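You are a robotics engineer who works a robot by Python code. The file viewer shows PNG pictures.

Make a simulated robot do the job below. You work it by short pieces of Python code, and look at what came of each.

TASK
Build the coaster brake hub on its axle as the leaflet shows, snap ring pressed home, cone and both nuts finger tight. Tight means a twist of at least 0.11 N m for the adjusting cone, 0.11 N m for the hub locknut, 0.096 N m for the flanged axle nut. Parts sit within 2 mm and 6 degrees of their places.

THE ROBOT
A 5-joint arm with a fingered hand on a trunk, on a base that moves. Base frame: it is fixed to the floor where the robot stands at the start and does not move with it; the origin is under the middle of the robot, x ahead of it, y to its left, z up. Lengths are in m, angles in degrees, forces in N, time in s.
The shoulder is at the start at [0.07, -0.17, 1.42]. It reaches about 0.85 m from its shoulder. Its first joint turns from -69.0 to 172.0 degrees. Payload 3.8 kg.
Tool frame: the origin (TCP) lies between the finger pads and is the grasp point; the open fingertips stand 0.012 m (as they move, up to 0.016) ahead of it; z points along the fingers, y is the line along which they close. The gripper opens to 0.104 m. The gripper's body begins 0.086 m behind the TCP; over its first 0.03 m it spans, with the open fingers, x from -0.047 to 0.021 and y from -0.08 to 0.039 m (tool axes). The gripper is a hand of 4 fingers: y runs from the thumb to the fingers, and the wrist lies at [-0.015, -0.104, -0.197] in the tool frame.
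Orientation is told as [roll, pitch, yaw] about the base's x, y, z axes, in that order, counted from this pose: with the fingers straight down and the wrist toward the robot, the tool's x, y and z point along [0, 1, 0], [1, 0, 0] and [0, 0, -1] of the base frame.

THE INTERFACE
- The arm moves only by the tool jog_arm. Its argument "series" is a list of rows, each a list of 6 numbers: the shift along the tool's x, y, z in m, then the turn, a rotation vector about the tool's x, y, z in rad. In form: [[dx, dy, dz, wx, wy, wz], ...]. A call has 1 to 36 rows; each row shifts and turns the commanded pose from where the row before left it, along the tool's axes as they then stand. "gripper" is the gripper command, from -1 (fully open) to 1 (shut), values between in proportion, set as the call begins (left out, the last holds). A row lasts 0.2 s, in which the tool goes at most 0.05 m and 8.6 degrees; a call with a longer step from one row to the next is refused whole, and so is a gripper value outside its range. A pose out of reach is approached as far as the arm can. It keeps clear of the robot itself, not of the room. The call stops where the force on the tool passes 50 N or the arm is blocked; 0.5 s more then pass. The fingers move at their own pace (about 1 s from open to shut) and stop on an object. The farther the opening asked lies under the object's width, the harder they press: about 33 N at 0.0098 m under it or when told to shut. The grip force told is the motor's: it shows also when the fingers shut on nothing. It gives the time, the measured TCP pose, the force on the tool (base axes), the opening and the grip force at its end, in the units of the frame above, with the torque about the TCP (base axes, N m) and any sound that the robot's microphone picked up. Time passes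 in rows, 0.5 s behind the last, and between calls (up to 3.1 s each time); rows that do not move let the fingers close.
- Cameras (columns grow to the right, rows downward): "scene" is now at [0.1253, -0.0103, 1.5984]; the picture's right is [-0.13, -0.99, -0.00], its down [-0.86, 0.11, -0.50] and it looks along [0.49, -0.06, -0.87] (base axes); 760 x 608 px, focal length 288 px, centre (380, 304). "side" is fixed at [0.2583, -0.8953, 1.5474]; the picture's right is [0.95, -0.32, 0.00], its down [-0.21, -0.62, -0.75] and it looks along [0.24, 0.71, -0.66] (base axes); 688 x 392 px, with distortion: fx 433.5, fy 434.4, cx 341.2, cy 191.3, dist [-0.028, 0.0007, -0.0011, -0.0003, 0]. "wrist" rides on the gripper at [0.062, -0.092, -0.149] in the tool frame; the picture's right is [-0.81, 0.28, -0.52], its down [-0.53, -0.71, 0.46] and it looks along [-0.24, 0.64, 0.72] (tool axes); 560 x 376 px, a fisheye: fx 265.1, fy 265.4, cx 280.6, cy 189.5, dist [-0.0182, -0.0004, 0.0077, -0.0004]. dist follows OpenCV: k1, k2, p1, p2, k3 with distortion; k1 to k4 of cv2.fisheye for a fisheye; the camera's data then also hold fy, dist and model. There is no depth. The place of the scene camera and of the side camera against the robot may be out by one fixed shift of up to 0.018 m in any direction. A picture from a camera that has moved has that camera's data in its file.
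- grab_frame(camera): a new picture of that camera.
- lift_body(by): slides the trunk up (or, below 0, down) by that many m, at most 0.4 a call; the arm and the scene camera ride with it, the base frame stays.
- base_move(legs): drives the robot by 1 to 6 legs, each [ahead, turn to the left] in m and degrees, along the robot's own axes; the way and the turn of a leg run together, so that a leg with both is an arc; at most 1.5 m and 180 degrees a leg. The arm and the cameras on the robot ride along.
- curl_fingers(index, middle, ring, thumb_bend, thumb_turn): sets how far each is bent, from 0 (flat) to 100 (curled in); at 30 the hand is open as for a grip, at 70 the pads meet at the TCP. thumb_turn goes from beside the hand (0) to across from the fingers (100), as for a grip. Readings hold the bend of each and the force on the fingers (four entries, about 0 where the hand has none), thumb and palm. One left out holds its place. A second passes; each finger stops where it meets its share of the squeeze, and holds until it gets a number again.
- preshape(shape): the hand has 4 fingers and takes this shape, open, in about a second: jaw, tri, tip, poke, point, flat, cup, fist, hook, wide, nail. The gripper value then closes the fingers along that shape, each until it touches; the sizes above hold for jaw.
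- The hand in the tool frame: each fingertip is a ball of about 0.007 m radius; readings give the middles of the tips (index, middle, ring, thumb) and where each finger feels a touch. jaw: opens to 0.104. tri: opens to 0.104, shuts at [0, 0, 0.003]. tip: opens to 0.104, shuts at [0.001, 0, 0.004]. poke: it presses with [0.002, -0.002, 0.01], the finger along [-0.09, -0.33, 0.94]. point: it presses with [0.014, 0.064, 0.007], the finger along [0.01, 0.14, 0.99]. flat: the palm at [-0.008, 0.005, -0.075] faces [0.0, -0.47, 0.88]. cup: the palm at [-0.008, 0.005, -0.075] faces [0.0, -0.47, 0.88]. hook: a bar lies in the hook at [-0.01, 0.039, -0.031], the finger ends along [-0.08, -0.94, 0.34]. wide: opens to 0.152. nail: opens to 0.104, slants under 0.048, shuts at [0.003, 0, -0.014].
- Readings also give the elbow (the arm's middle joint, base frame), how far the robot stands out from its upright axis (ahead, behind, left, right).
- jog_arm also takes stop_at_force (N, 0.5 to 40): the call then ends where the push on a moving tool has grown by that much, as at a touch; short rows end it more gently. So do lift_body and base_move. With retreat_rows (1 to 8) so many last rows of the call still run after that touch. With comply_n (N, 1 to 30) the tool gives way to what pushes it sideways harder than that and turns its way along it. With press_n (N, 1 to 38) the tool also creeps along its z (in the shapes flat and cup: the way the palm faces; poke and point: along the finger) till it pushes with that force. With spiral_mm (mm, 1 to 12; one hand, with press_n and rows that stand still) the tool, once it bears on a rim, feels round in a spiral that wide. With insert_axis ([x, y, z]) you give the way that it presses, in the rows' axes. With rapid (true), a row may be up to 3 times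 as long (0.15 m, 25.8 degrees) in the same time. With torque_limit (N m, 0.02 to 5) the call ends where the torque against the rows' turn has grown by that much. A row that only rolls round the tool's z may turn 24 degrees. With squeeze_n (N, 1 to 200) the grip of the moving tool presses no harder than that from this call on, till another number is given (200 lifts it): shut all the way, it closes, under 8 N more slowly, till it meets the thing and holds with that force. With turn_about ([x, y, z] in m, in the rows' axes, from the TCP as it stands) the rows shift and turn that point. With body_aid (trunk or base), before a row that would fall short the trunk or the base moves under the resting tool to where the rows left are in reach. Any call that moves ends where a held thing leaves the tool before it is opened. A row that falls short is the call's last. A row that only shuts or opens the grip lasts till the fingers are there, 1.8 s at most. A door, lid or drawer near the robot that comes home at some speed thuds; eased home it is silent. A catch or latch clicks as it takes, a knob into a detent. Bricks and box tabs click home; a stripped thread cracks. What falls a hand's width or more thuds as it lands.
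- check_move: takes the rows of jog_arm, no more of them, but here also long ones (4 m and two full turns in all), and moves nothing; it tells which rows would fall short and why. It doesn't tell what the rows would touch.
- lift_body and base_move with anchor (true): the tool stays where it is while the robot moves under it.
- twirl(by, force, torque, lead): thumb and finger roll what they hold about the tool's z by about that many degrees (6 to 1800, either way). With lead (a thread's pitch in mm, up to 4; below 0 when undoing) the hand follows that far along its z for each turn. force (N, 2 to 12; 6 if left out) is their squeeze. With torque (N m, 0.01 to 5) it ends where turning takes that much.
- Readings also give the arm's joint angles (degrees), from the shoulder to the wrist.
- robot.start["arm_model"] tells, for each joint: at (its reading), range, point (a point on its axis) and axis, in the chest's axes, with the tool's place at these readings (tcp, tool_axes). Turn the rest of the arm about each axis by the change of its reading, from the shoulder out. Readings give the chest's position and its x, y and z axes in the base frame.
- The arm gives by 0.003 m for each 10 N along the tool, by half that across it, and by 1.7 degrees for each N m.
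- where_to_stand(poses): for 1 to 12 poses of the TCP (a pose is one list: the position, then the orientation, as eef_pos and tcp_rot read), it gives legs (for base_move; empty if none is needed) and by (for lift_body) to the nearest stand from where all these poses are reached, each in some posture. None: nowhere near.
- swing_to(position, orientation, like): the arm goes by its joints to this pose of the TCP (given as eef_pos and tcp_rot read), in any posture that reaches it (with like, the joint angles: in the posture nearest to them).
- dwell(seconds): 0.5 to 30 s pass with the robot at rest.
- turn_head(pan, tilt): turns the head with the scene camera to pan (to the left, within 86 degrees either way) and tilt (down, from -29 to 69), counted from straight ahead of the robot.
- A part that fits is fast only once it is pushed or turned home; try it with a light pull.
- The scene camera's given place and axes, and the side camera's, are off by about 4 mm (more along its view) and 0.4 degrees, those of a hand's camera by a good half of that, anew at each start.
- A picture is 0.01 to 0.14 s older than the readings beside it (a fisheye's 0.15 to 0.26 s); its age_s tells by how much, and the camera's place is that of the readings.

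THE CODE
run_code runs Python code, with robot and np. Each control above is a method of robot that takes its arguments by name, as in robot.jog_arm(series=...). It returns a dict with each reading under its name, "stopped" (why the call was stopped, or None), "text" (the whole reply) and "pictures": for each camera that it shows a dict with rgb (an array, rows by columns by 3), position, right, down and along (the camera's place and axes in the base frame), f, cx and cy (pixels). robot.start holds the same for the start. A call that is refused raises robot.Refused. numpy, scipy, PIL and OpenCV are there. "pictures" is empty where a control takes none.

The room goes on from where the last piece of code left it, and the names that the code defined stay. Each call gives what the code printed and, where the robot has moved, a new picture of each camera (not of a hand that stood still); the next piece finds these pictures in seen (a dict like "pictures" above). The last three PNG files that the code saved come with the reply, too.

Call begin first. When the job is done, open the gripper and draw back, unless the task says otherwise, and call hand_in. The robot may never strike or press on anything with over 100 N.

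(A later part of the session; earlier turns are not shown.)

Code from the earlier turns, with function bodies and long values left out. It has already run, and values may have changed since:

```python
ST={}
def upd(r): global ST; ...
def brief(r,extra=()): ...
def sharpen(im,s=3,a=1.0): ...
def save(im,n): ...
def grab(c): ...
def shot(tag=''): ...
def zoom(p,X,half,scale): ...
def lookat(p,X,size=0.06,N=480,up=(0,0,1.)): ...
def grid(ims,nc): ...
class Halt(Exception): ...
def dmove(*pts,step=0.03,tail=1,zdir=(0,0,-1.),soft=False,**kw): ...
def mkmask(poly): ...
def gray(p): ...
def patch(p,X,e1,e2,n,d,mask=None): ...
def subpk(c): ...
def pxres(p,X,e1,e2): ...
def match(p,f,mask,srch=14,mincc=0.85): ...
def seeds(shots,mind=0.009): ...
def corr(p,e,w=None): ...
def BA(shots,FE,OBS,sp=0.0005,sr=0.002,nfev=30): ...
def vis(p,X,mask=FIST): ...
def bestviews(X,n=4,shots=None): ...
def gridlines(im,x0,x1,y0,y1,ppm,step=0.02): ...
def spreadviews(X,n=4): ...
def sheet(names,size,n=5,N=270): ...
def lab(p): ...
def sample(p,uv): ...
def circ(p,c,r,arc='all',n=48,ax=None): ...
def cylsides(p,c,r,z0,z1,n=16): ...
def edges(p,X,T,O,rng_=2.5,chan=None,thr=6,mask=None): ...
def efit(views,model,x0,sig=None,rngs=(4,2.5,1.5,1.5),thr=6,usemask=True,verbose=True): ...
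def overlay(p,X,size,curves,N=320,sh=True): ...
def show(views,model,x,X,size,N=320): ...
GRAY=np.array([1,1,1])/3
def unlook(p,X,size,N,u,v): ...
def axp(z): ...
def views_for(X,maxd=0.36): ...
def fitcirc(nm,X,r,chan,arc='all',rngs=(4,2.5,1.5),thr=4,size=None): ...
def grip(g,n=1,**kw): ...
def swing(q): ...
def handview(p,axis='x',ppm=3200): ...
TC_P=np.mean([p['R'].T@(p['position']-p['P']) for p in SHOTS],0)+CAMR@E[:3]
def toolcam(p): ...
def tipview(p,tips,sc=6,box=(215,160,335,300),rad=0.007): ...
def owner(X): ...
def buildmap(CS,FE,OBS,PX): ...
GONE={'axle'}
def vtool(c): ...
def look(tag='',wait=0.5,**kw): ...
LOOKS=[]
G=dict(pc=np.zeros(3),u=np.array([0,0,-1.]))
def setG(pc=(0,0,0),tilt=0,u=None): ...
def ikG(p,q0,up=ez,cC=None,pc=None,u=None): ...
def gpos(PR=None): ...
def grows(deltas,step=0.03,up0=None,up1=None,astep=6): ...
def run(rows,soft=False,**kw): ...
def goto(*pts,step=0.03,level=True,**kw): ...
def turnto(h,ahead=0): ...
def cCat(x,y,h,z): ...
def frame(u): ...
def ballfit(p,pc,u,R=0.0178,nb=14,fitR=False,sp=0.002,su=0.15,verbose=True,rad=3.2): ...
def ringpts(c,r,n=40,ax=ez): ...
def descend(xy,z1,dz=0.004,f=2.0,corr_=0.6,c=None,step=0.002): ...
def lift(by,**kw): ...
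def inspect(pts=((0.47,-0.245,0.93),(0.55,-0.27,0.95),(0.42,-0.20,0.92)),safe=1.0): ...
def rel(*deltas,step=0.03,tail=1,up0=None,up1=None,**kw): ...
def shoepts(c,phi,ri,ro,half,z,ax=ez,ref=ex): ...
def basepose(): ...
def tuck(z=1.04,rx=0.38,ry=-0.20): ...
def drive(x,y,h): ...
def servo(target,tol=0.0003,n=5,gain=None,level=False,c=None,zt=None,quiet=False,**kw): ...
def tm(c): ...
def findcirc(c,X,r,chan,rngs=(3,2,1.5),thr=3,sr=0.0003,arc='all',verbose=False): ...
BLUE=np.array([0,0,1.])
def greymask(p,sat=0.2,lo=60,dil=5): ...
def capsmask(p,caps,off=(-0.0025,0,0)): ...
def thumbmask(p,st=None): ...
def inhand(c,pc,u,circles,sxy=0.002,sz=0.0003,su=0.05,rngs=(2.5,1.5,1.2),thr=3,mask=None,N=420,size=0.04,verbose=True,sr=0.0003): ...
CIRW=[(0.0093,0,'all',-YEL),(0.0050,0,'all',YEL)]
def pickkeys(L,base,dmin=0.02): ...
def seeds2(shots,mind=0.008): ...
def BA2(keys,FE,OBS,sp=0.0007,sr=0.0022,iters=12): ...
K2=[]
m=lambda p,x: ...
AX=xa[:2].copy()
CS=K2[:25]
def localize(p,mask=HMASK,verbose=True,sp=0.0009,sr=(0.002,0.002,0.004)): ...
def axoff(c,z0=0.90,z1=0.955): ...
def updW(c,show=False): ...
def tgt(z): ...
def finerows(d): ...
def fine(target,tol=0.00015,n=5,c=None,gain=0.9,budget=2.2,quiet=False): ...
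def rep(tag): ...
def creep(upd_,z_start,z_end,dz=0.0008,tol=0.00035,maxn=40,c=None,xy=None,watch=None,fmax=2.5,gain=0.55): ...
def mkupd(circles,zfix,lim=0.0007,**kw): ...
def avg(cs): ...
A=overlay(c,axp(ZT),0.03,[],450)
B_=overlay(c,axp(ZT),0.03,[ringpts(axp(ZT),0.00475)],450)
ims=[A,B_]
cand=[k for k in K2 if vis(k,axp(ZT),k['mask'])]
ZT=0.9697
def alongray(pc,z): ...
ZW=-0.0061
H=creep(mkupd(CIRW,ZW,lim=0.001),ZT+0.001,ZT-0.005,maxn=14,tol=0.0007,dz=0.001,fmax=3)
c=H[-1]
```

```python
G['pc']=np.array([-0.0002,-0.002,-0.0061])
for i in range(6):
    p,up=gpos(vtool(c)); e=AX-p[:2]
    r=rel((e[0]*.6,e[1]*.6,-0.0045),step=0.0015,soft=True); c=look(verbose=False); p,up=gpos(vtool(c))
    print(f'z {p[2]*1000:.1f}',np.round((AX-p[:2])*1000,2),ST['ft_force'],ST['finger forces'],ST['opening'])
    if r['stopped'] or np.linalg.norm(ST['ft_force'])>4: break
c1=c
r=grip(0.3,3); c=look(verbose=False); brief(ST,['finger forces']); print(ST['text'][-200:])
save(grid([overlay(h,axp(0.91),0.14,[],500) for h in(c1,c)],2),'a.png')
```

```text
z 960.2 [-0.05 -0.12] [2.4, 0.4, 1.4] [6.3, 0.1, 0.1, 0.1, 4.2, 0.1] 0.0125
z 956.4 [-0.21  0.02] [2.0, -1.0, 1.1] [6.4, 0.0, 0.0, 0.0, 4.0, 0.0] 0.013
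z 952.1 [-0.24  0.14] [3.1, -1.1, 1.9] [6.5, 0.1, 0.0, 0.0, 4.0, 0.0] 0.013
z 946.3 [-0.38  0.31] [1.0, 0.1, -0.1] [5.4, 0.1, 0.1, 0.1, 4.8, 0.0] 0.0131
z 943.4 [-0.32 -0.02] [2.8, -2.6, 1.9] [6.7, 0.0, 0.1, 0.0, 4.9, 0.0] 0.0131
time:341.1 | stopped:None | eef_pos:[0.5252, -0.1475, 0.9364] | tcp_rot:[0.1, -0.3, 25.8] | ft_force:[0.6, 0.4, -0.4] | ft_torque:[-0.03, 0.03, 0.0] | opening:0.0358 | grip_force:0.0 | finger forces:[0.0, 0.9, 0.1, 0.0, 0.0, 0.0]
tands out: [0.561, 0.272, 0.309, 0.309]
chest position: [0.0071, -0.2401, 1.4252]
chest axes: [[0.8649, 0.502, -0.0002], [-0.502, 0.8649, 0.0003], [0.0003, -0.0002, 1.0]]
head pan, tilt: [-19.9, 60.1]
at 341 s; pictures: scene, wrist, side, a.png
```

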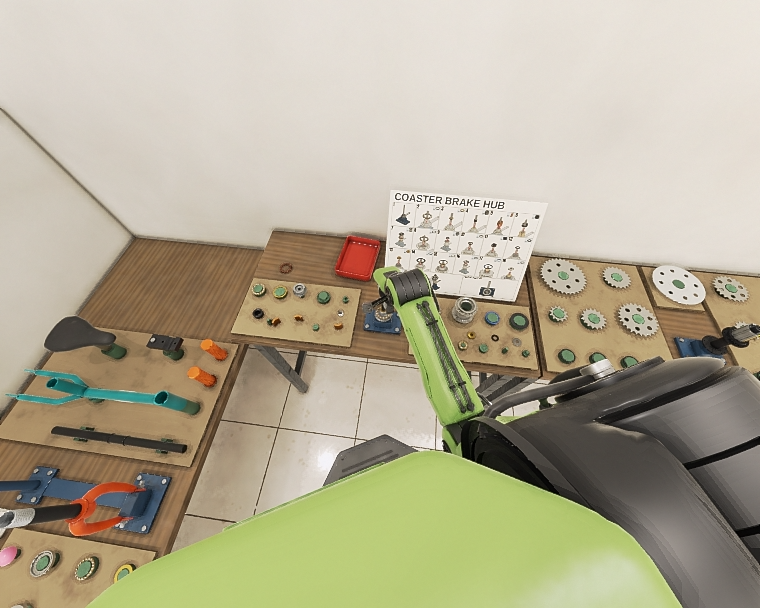

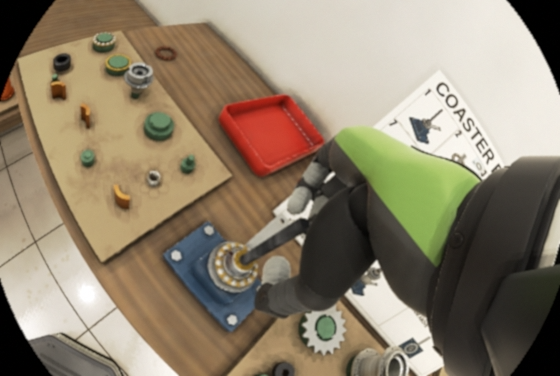

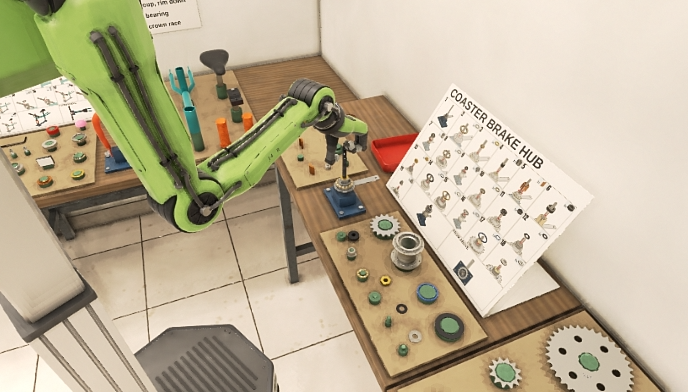

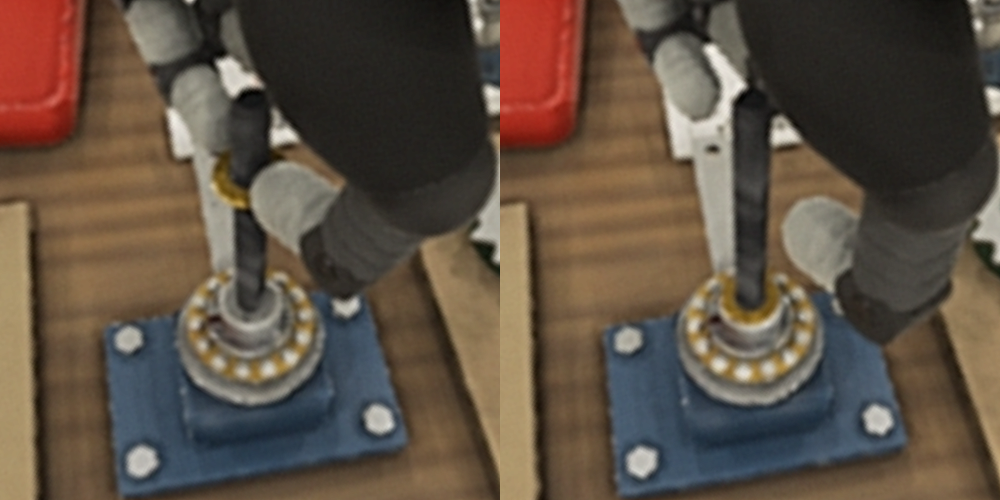

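```python
rel((0,0,0.075),step=0.01); setG((-0.0015,-0.0005,0.0035),0)
upd(robot.preshape(shape='tri')); grip(0.4,2); r=turnto(35)
SP=np.array([0.525,-0.0195,0.8215])
V=[]
goto(SP+[0.03,-0.03,0.19],SP+[0.06,-0.02,0.06]); V.append(look())
goto(SP+[0,0,0.04]); V.append(look()); brief(ST)
V2=V+[CS[i] for i in (16,24,17,23)]
m=lambda p,x:[(circ(p,x[:3],x[3],'all'),GRAY)]
x=efit(V2,m,[SP[0],SP[1],0.822,0.0053],rngs=(3,2,1.5),usemask=False); 
m2=lambda p,y:[(circ(p,np.r_[y[:2],y[2]],y[3],'far'),-BLUE),(circ(p,np.r_[y[:2],0.8095],y[3],'near'),-BLUE)]
y=efit(V2,m2,[x[0],x[1],x[2],0.008],rngs=(2,1.5),usemask=False)
save(grid(show(V2,m,x,x[:3],0.035,230)+show(V2,m2,y,x[:3],0.035,230),6),'a.png')
```

```text
loc n=29 med=0.15 w=[-1.8  1.9 -0.9  0.8  1.   0.4] sdTCP=[0.17 0.15 0.34]
 loc n=25 med=0.17 w=[ 0.   0.  -0.5 -3.5 -0.9  1.8] sdTCP=[0.13 0.1  0.27]
time:351.2 | stopped:None | eef_pos:[0.526, -0.0179, 0.8649] | tcp_rot:[-0.1, 0.0, 41.1] | ft_force:[0.6, 0.2, -0.7] | ft_torque:[-0.03, -0.01, 0.05] | opening:0.0306 | grip_force:0.0
  fit [524.56 -19.33 822.87   7.62] sd [0.11 0.08 0.19 0.05] n 143/288 med 0.36px
  fit [523.25 -17.27 829.19   5.63] sd [0.09 0.06 0.38 0.06] n 168/264 med 0.30px
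at 351 s; pictures: scene, wrist, side, a.png
```

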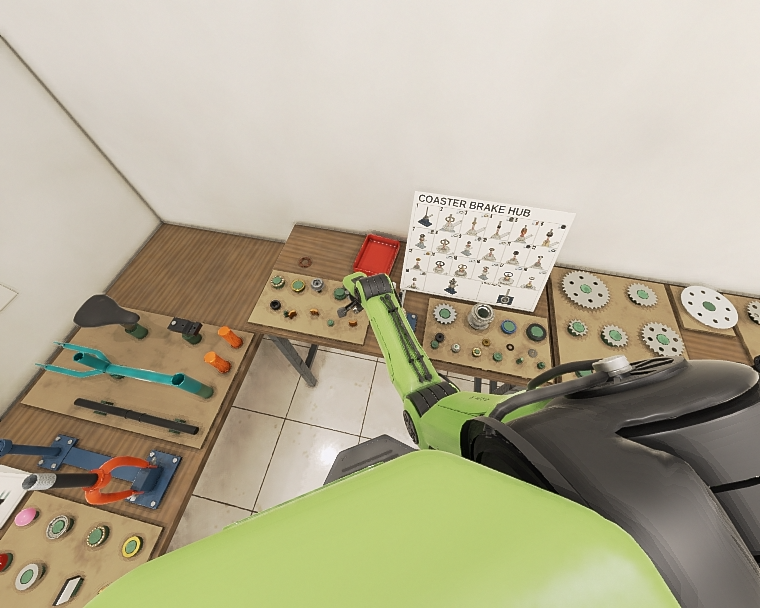

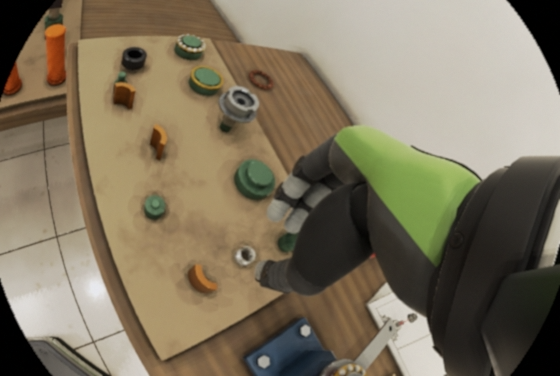

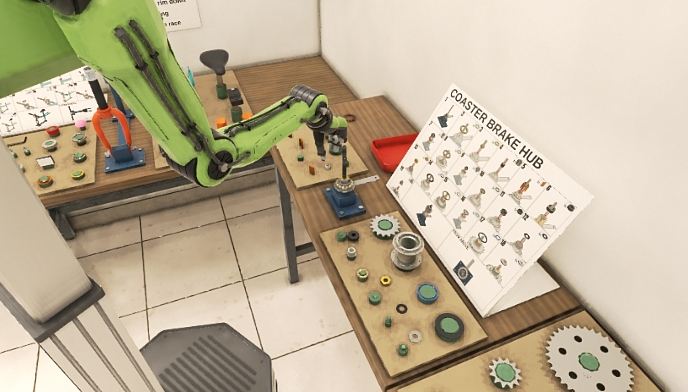

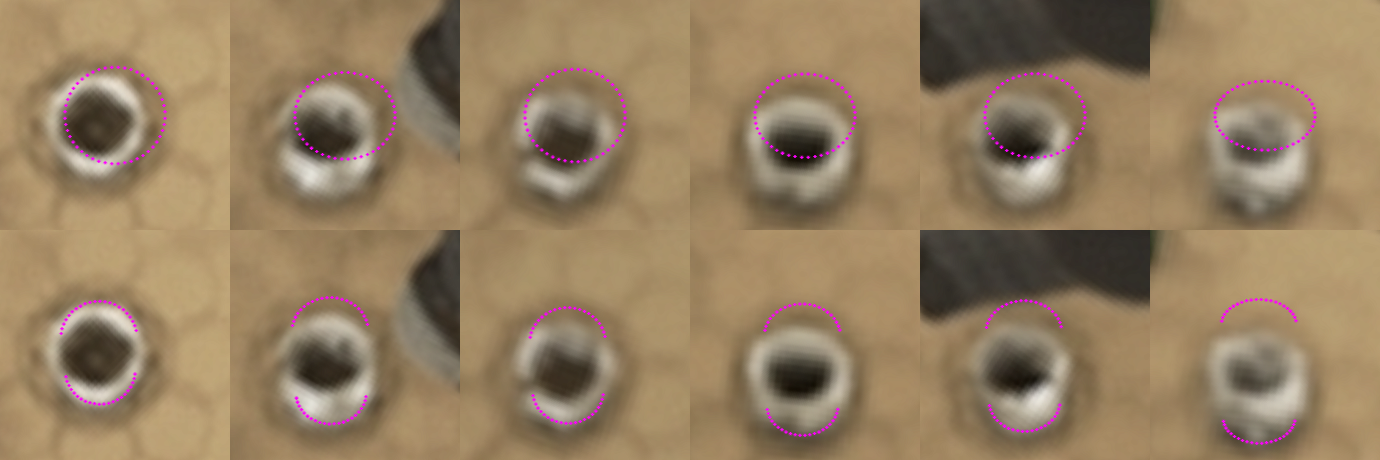

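```python
TAN=np.array([1.,0,-1.])
m2=lambda p,y:[(circ(p,np.r_[y[:2],y[2]],y[3],'far'),TAN),(circ(p,np.r_[y[:2],y[4]],y[3],'near'),TAN)]
y=efit(V2,m2,[0.5228,-0.017,0.820,0.0077,0.8095],sig=[.003,.003,.003,.001,.0005],rngs=(3,2,1.5),usemask=False)
save(grid(show(V2,m2,y,np.r_[y[:2],0.815],0.035,230),6),'a.png'); SPF=y
```

```text
fit [523.31 -16.7  820.53   7.37 809.64] sd [0.07 0.04 0.17 0.05 0.19] n 261/264 med 0.24px
at 351 s; pictures: a.png
```

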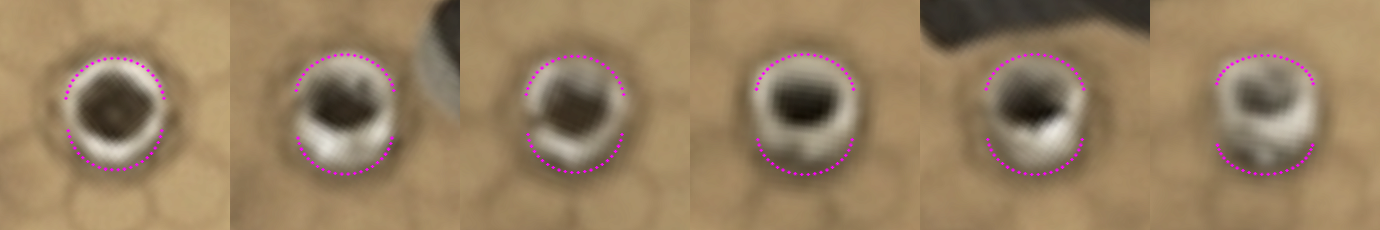

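```python
ZB=0.8096
def findcyl(c,X,r,z0,z1,chan,rngs=(3,2,1.5)):
    m=lambda p,y:[(circ(p,np.r_[y[:2],z1],y[2],'far'),chan),(circ(p,np.r_[y[:2],z0],y[2],'near'),chan)]
    y=efit([tm(c)],m,[X[0],X[1],r],sig=[.003,.003,.0003],rngs=rngs,verbose=False); return y[:2]
setG((-0.0015,0.001,0.0035),0)
f=lambda z:(lambda c:np.r_[findcyl(c,SPF,0.0074,ZB,0.8205,TAN),z])
goto(np.r_[SPF[:2],0.835]); c=servo(f(0.828),0.0006,3,level=True,zt=0.001)
r=rel((0,0,-0.011),step=0.001,stop_at_force=1.5,soft=True); c=look(); print(gpos(vtool(c)),f(0)(c)); brief(ST,['finger forces','touch'])
save(tipview(c,[],sc=7,box=(235,185,325,295)),'a.png')
```

```text
servo 0: err mm [ 0.14 -1.37 -6.8 ] tilt deg [0.04 0.06] n 19 F [0.0, -0.6, -0.5] ('target', array([521.6, -18. , 828. ]))
  servo 1: err mm [ 1.45 -0.23 -1.  ] tilt deg [-0.02  0.08] n 20 F [0.0, -0.2, 0.0] ('target', array([523.1, -17.1, 828. ]))
  servo 2: err mm [ 1.34 -0.2   0.13] tilt deg [-0.07  0.08] n 19 F [-0.3, -0.4, 0.7] ('target', array([523.1, -17.2, 828. ]))
  servo 3: err mm [ 0.32 -0.05  0.17] tilt deg [-0.06  0.1 ] n 19 F [0.4, 0.8, 0.5] ('target', array([523.2, -16.7, 828. ]))
STOPPED stopped in row 11: the force on the tool changed by as much as was asked; the commanded po None
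 loc n=19 med=0.22 w=[-0.7  1.5 -0.6 -0.6  1.1 -0.7] sdTCP=[0.13 0.15 0.31]
(array([ 0.5232, -0.0168,  0.8191]), array([0.0006, 0.0033, 0.9999])) [ 0.5237 -0.018   0.    ]
time:358.8 | stopped:None | eef_pos:[0.5236, -0.017, 0.8222] | tcp_rot:[-0.3, 0.1, 41.0] | ft_force:[-0.2, 0.3, 1.3] | ft_torque:[0.0, 0.02, -0.01] | opening:0.0306 | grip_force:0.0 | finger forces:[0.0, 0.0, 0.1, 0.1, 0.3, 0.0] | touch:[None, None, None, [0.0041, -0.0273, 0.0118]]
at 359 s; pictures: scene, wrist, side, a.png
```

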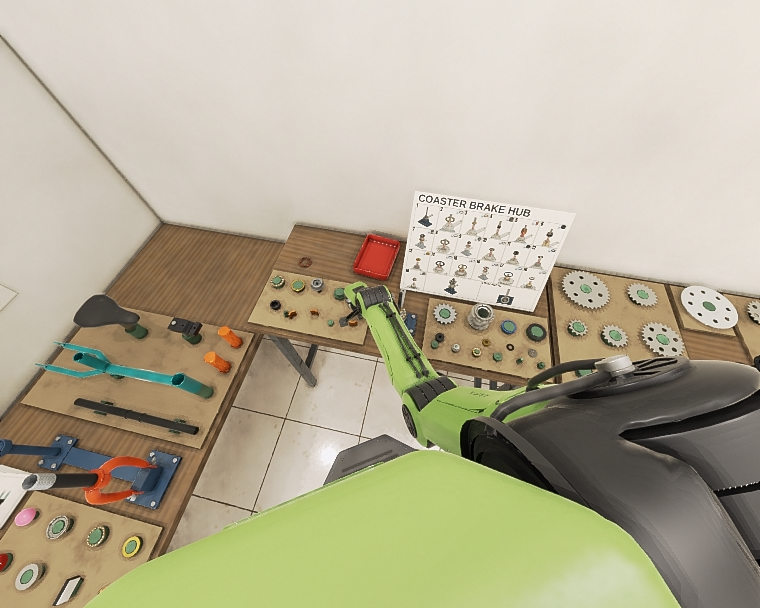

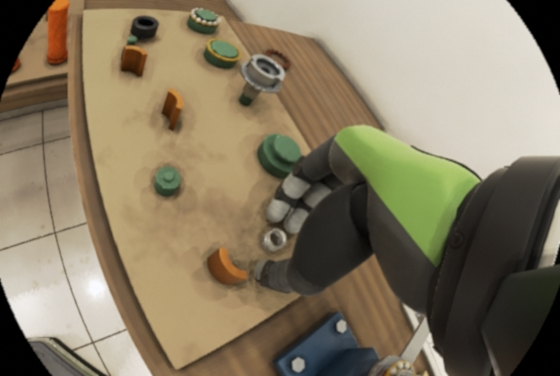

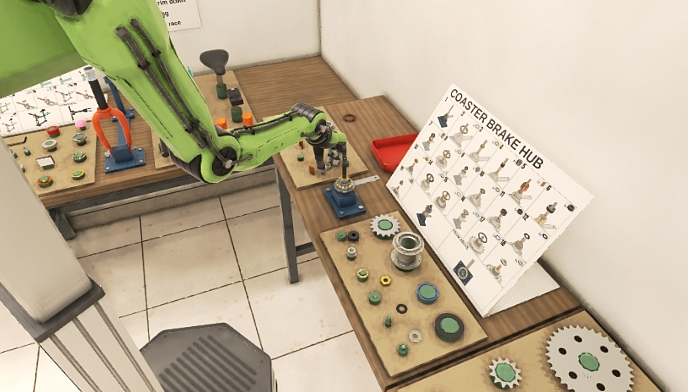

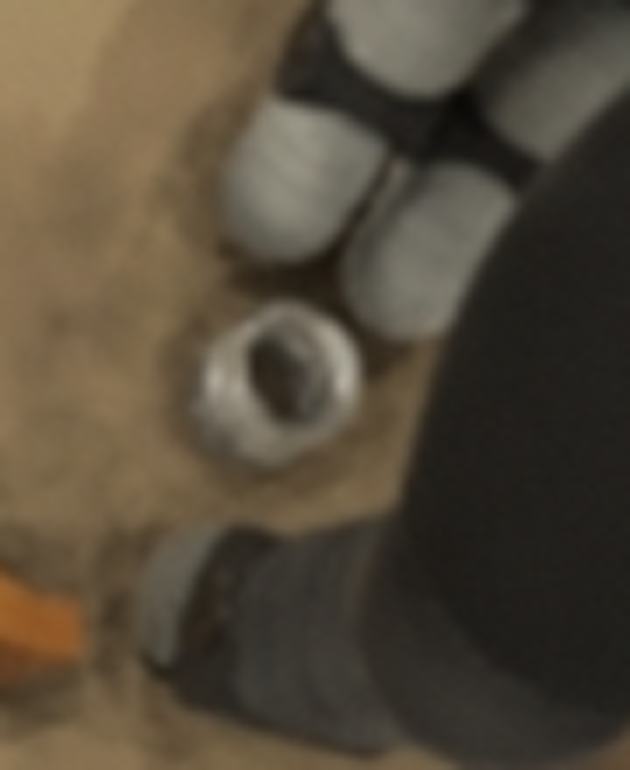

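```python
cA=c
r=grip(0.62,2,squeeze_n=4); r=grip(1.0,1,squeeze_n=4); cB=look(verbose=False); brief(ST,['finger forces','touch','fingertips'])
r=rel((0,0,0.006),step=0.002,soft=True); cC=look(verbose=False); brief(ST,['finger forces','touch','fingertips'])
save(grid([tipview(c,[],sc=7,box=(250,200,315,280)) for c in(cA,cB,cC)],3),'a.png')
```

```text
time:361.2 | stopped:None | eef_pos:[0.5233, -0.0168, 0.8224] | tcp_rot:[-0.2, 0.1, 41.0] | ft_force:[0.2, -0.6, 1.4] | ft_torque:[0.01, 0.01, -0.01] | opening:0.0079 | grip_force:3.5 | finger forces:[3.6, 2.2, 0.0, 0.0, 4.1, 0.0] | touch:[[0.0058, 0.0086, 0.0065], [-0.0044, 0.0073, 0.0046], None, [0.0002, -0.0058, 0.0031]] | fingertips:[[0.0092, 0.0104, 0.004], [-0.0075, 0.0109, 0.0037], [-0.025, -0.007, -0.0615], [0.0003, -0.0116, 0.0028]]
time:362.7 | stopped:None | eef_pos:[0.5228, -0.0181, 0.8266] | tcp_rot:[-0.2, 0.1, 41.0] | ft_force:[0.4, 0.0, -0.2] | ft_torque:[0.0, -0.02, 0.0] | opening:0.0079 | grip_force:4.1 | finger forces:[2.5, 2.1, 0.0, 0.0, 4.0, 0.0] | touch:[[0.0049, 0.0064, 0.004], [-0.0043, 0.0065, 0.004], None, [0.0005, -0.006, 0.0031]] | fingertips:[[0.0092, 0.0104, 0.004], [-0.0075, 0.0109, 0.0037], [-0.0252, -0.006, -0.0622], [0.0003, -0.0116, 0.0028]]
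at 363 s; pictures: scene, wrist, side, a.png
```

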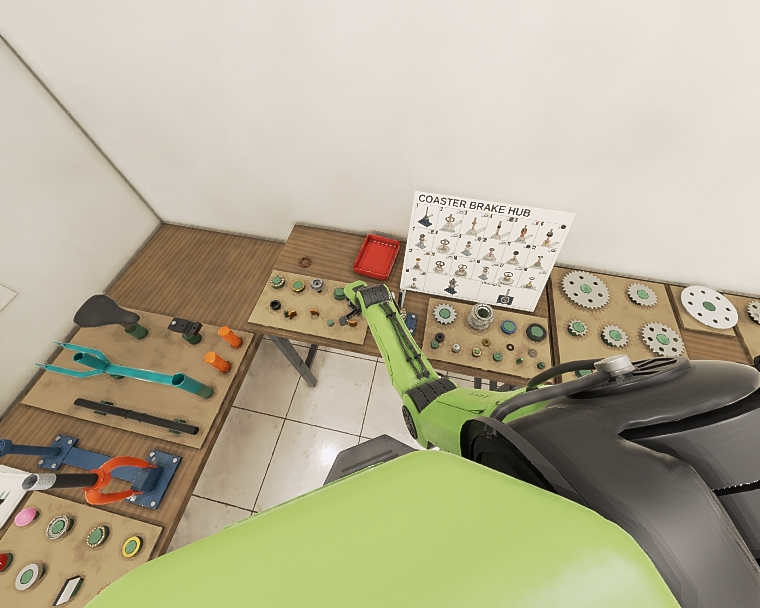

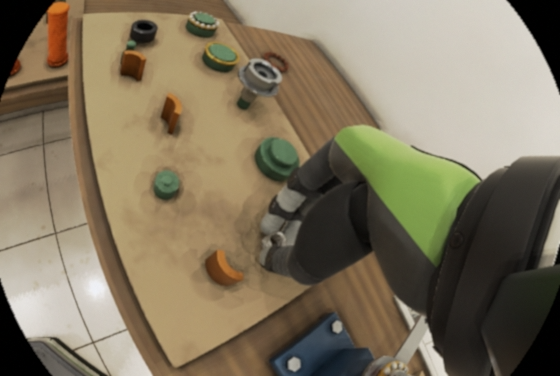

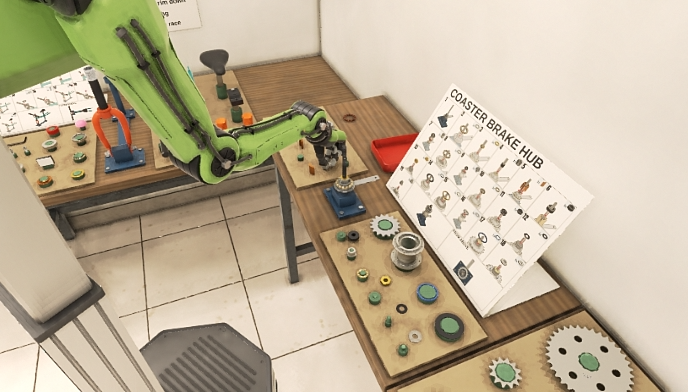

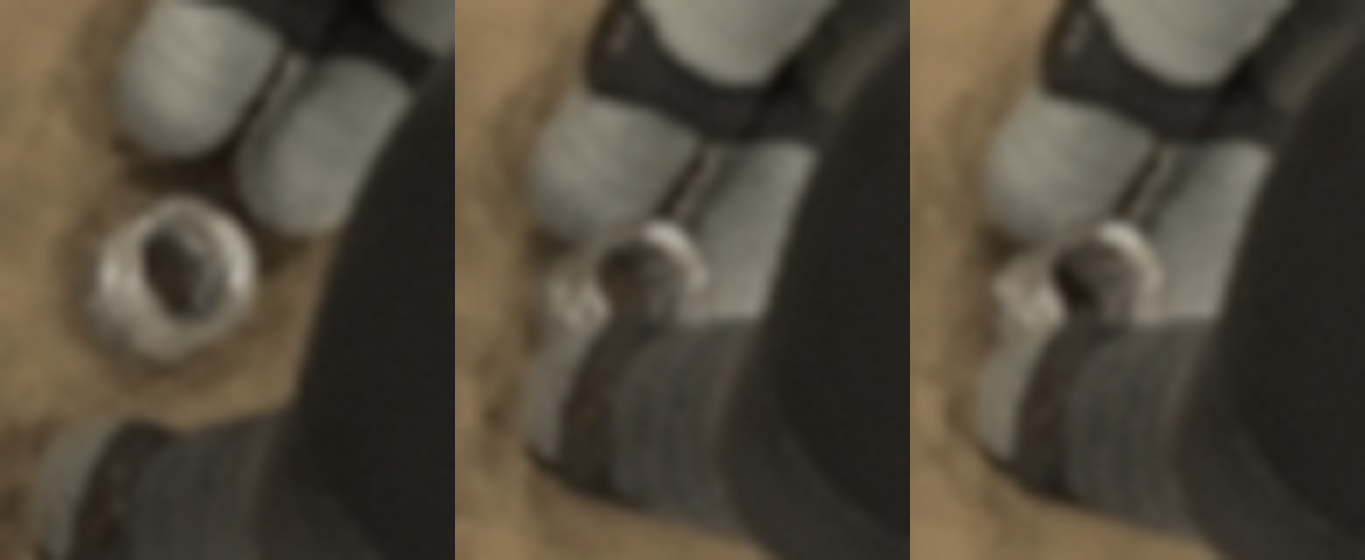

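```python
GONE.add('spring')
def toolpt(c,X):
    Pv,Rv=vtool(c); return Rv.T@(np.array(X)-Pv)
top0=toolpt(cA,np.r_[SPF[:2],0.8205]); print(top0); ZS=toolpt(cB,np.r_[SPF[:2],0.8205])[2]; print(ZS)
TH=lambda c:capsmask(c,[(np.array(c['st']['fingertips'][3])+[0,0,0],np.array(c['st']['fingertips'][3])+[0.002,-0.013,-0.021],0.0075,0.0105)],(-0.002,-0.001,0))
CIRS=[(0.0055,0,'all',GRAY),(0.0074,0,(120,220),-GRAY)]
ims=[inhand(cA,top0,(0,0,-1),CIRS,sz=0.0001,su=0.01,mask=TH(cA),size=0.03,N=340,rngs=(1.5,1.2))[2]]
for c in (cB,cC): ims.append(inhand(c,(-0.001,-0.0012,ZS),(0,0,-1),CIRS,sz=0.0001,su=0.01,mask=TH(c),size=0.03,N=340,rngs=(1.5,1.2))[2])
r=rel((0,0,0.18),step=0.02); r=turnto(42); r=goto(axp(1.0)); c=look(); brief(ST,['finger forces','joint angles','fingertips'])
pcs,_,im=inhand(c,(-0.001,-0.0012,ZS),(0,0,-1),CIRS,sz=0.0001,su=0.01,mask=TH(c),size=0.03,N=340,rngs=(1.5,1.2)); ims.append(im)
save(grid(ims,4),'a.png')
```

```text
[-0.0015  0.0011  0.0021]
0.0022696897203482442
  fit [-0.52 -0.36  0.    0.05 -0.09 -0.3   0.56] sd [0.07 0.09 0.1  0.1  0.09 0.05 0.11] n 61/61 med 0.19px
  pc [-0.99  0.74  2.08] u [-0.005 -0.009 -1.   ]
  fit [ 0.85  0.45  0.   -0.04 -0.03 -0.44  0.4 ] sd [0.11 0.12 0.1  0.1  0.1  0.08 0.12] n 41/61 med 0.16px
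  pc [-1.85 -0.75  2.27] u [ 0.004 -0.003 -1.   ]
  fit [ 0.73  0.51  0.   -0.04 -0.06 -0.51  0.32] sd [0.1  0.11 0.1  0.1  0.1  0.07 0.12] n 49/61 med 0.22px
  pc [-1.73 -0.69  2.27] u [ 0.004 -0.006 -1.   ]
 loc n=37 med=0.11 w=[-0.2  0.5 -0.9  0.1  1.5  2.3] sdTCP=[0.33 0.28 0.37]
time:368.6 | stopped:None | eef_pos:[0.5219, -0.1455, 1.0043] | tcp_rot:[0.2, -0.3, 16.1] | ft_force:[-0.4, -1.1, -0.7] | ft_torque:[-0.05, 0.01, 0.0] | opening:0.006 | grip_force:3.9 | finger forces:[2.4, 1.2, 0.0, 0.0, 3.6, 0.0] | joint angles:[-3.7, 19.0, 0.0, 121.0, 0.0, -84.4, 32.8] | fingertips:[[0.0092, 0.0104, 0.004], [-0.0096, 0.011, 0.0038], [-0.0256, -0.005, -0.0637], [0.0003, -0.0116, 0.0028]]
  fit [-0.36  1.51  0.   -0.   -0.01 -0.37  0.14] sd [0.1  0.19 0.1  0.1  0.1  0.1  0.17] n 22/61 med 0.13px
  pc [-0.64  0.31  2.27] u [ 0.    -0.001 -1.   ]
at 369 s; pictures: scene, wrist, side, a.png
```

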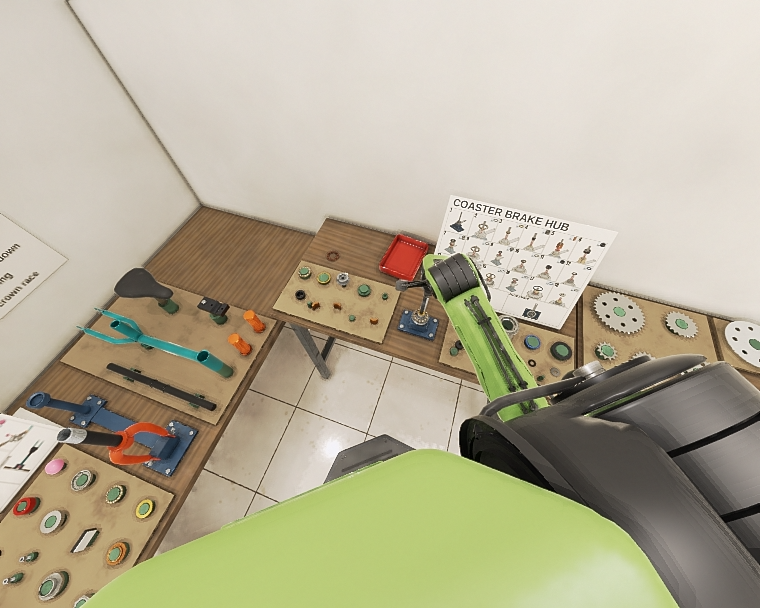

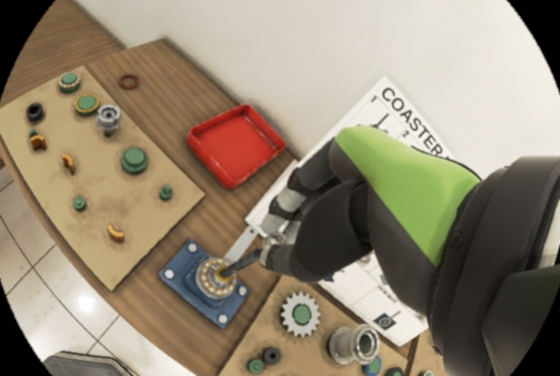

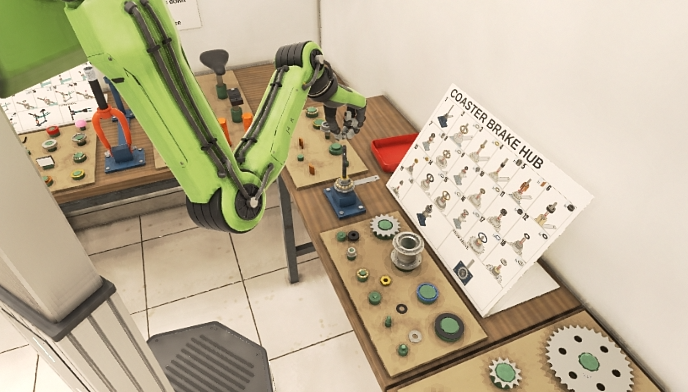

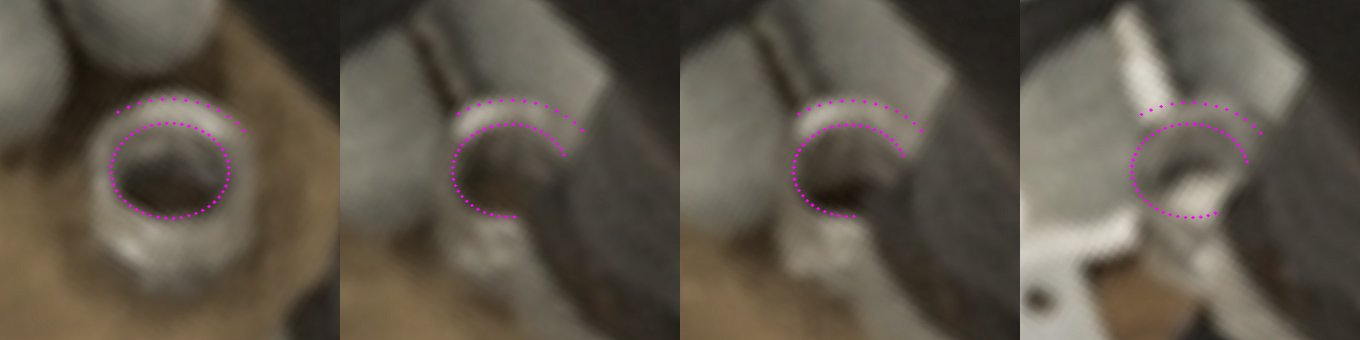

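```python
Pv,Rv=vtool(c); X=Pv+Rv@np.array([-0.001,0,0.007])
def multi(cam,n=4): return avg([grab(cam) for _ in range(n)])
sd=multi('side'); sc=multi('scene'); cw=avg([c]+[dict(grab('wrist')) for _ in range(4)])
print(ST['touch'])
save(np.hstack([sharpen(lookat(cw,X,0.04,460),5,1.0),sharpen(lookat(sd,X+[0,0.008,0.012],0.08,460),5),sharpen(lookat(sc,X+[0,0.008,0.012],0.08,460),5)]),'a.png')
```

```text
[[0.0053, 0.0075, 0.0039], [-0.005, 0.0074, 0.0033], None, [-0.0001, -0.006, 0.0024]]
at 369 s; pictures: a.png
```

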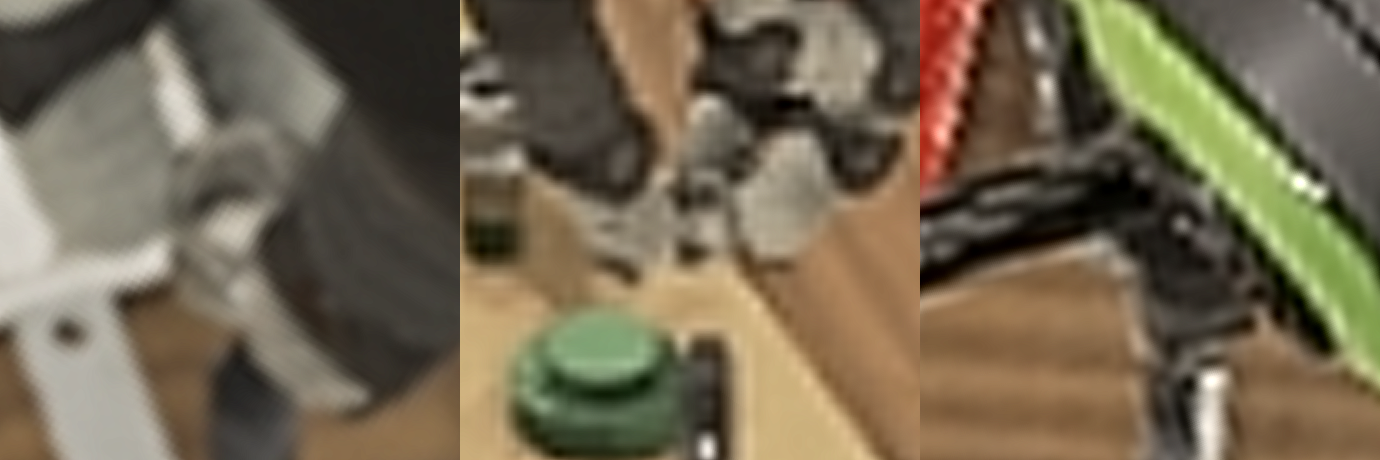

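```python
def lookN(n=4,**kw):
    c=look(verbose=False,**kw); d=avg([c]+[dict(grab('wrist')) for _ in range(n-1)]); return d
goto((0.60,-0.03,1.0),(0.63,0.0,0.90)); c=lookN(5); brief(ST,['finger forces','touch','fingertips'])
def cylshow(c,top,r,h,ri,size=0.03,N=460):
    Pv,Rv=vtool(c); T=Pv+Rv@np.array(top); ax=Rv@np.array([0,0,-1.])
    return overlay(c,Pv+Rv@np.array([-0.0015,0.0005,0.005]),size,[circ(c,T,r,'all',40,ax)[0],circ(c,T,ri,'all',30,ax)[0],circ(c,T-h*ax,r,'near',40,ax)[0],circ(c,T-h*ax,ri,(130,230),40,ax)[0]],N)
Pv,Rv=vtool(c)
save(np.hstack([cylshow(cA,top0,0.0074,0.011,0.0053),sharpen(lookat(c,Pv+Rv@np.array([-0.0015,0.0005,0.005]),0.03,460),5,1.5),cylshow(c,(-0.0015,0.0005,ZS),0.0074,0.011,0.0053)]),'a.png')
```

```text
time:371.5 | stopped:None | eef_pos:[0.6271, -0.0001, 0.9029] | tcp_rot:[-0.2, 0.2, 30.6] | ft_force:[0.2, 0.2, 0.4] | ft_torque:[0.03, -0.02, 0.02] | opening:0.0068 | grip_force:4.1 | finger forces:[2.4, 2.3, 0.0, 0.1, 3.9, 0.1] | touch:[[0.0058, 0.0073, 0.0037], [-0.0046, 0.0063, 0.0041], None, [-0.0004, -0.0059, 0.0025]] | fingertips:[[0.0096, 0.0095, 0.0035], [-0.0081, 0.0117, 0.0041], [-0.0256, -0.005, -0.0637], [0.0003, -0.0116, 0.0028]]
at 372 s; pictures: scene, wrist, side, a.png
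```

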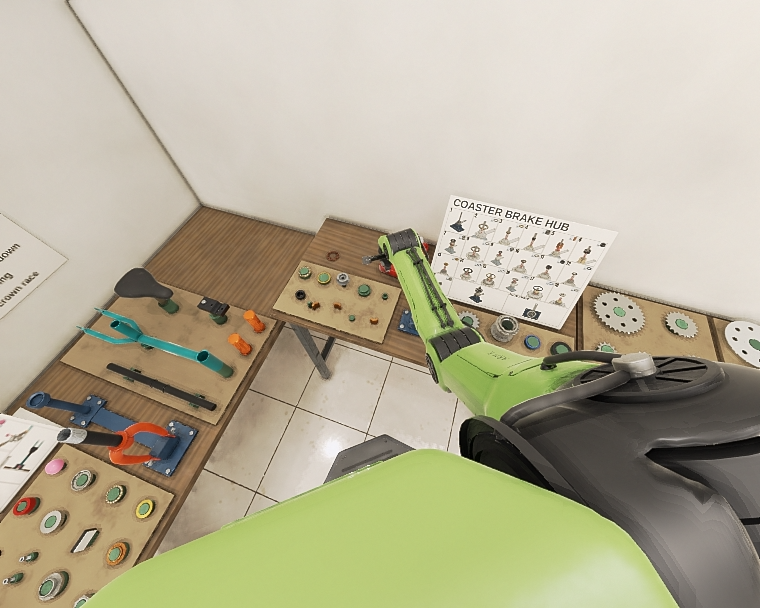

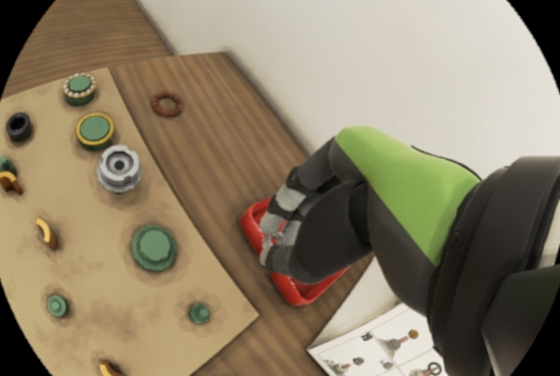

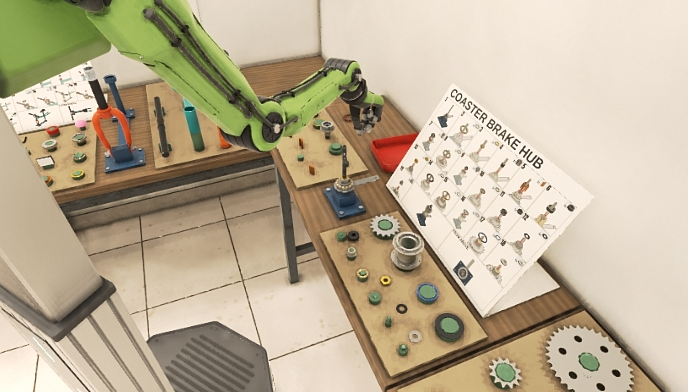

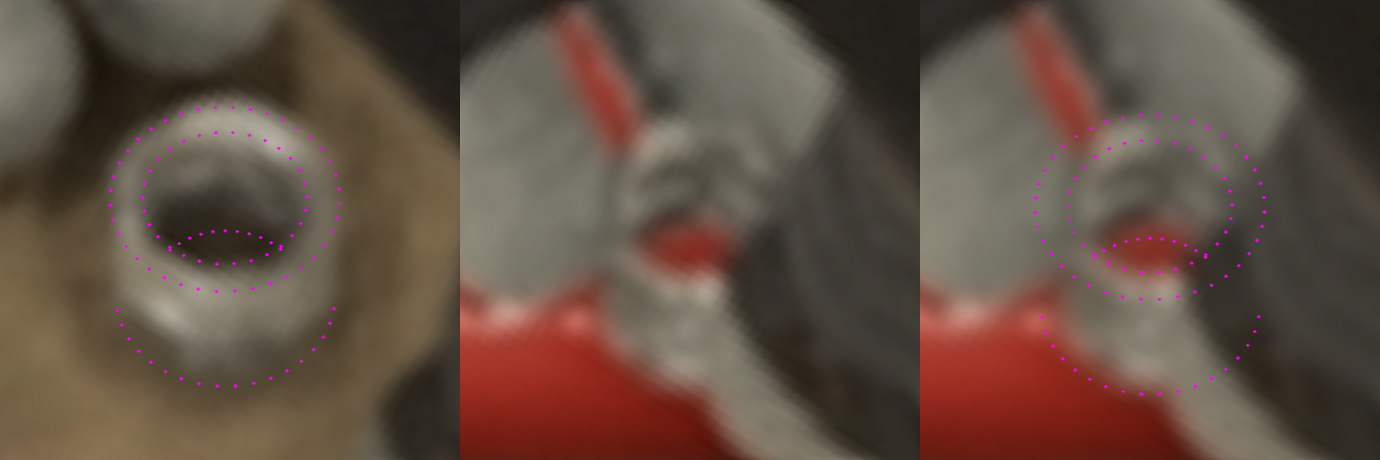

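```python
setG((-0.0016,0.0006,ZS+0.0108),0)
goto((0.60,-0.03,0.99),axp(0.99)); c=servo(axp(ZT+0.004),0.0006,3,level=True,zt=0.001); print(axoff(c))
def noteff(c): c['note']=str(c['st']['finger forces'][1]); return False
H=creep(noteff,ZT+0.002,ZT-0.007,maxn=25,tol=0.0006,dz=0.0012,fmax=2.8,c=c); c=H[-1]
save(grid([overlay(h,axp(ZT),0.04,[],280) for h in H[-10:]],5),'a.png')
```

```text
servo 0: err mm [  0.24  -2.24 -15.18] tilt deg [-0.1  -0.22] n 38 F [-0.6, 0.2, -0.5] 
  servo 1: err mm [ 0.67 -0.37 -0.34] tilt deg [ 0.28 -0.02] n 38 F [-0.6, -0.5, 0.2] 
  servo 2: err mm [ 0.54 -0.42 -0.46] tilt deg [ 0.27 -0.03] n 39 F [-0.1, 0.2, 0.1] 
  servo 3: err mm [-0.03 -0.53 -0.7 ] tilt deg [ 0.27 -0.03] n 37 F [0.1, 0.2, -0.7] 
[0.05 4.54]
  0: z 974.40 err [-0.03 -0.53] F [ 0.1  0.2 -0.7] ff 2.7 3.9 open 0.0055 2.2
  1: z 972.34 err [-0.39  0.27] F [ 0.7 -0.9  0.2] ff 2.5 3.9 open 0.0055 2.2
  2: z 971.68 err [-0.03 -0.67] F [ 1.3  0.8 -0.9] ff 2.7 3.9 open 0.0055 2.2
  3: z 970.87 err [-0.56  0.36] F [-0.4 -0.7  0.3] ff 2.6 3.9 open 0.0055 2.2
  4: z 971.06 err [0.39 1.13] F [-0.5 -0.4  0.3] ff 2.6 3.8 open 0.0055 2.2
  5: z 970.89 err [0.75 0.32] F [ 0.1 -0.3 -0.3] ff 2.6 3.9 open 0.0055 2.2
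  6: z 970.84 err [-0.2  -0.44] F [1.  0.9 0. ] ff 2.7 3.9 open 0.0055 2.2
  7: z 969.25 err [-0.47 -0.07] F [ 0.  -0.2  0.3] ff 2.7 3.9 open 0.0055 2.2
  8: z 968.24 err [0.19 0.21] F [0.3 1.4 0.6] ff 2.9 4.1 open 0.0064 2.0
  9: z 966.81 err [-0.29  0.31] F [ 1.   1.2 -0.3] ff 2.8 3.9 open 0.0065 2.0
  10: z 965.71 err [-0.65 -0.07] F [ 1.3 -0.4  0.2] ff 3.2 3.7 open 0.0054 2.0
  11: z 965.78 err [-0.25  0.1 ] F [1.  1.1 0.6] ff 3.6 3.5 open 0.0054 2.3
  12: z 964.54 err [ 0.65 -0.43] F [1.5 1.3 1.1] ff 3.1 3.3 open 0.005 2.9
  13: z 964.33 err [ 0.51 -0.64] F [1.  1.6 0.3] ff 3.0 3.7 open 0.0049 2.6
  14: z 964.61 err [0.51 0.09] F [ 1.9  1.7 -0.4] ff 3.5 3.5 open 0.0071 2.4
  15: z 963.41 err [-0.16  0.01] F [ 0.6 -0.3  1.2] ff 3.2 3.8 open 0.0071 2.3
  16: z 962.26 err [-0.06  0.04] F [0.  0.4 0. ] ff 2.8 3.4 open 0.0057 2.6
at 395 s; pictures: scene, wrist, side, a.png
```

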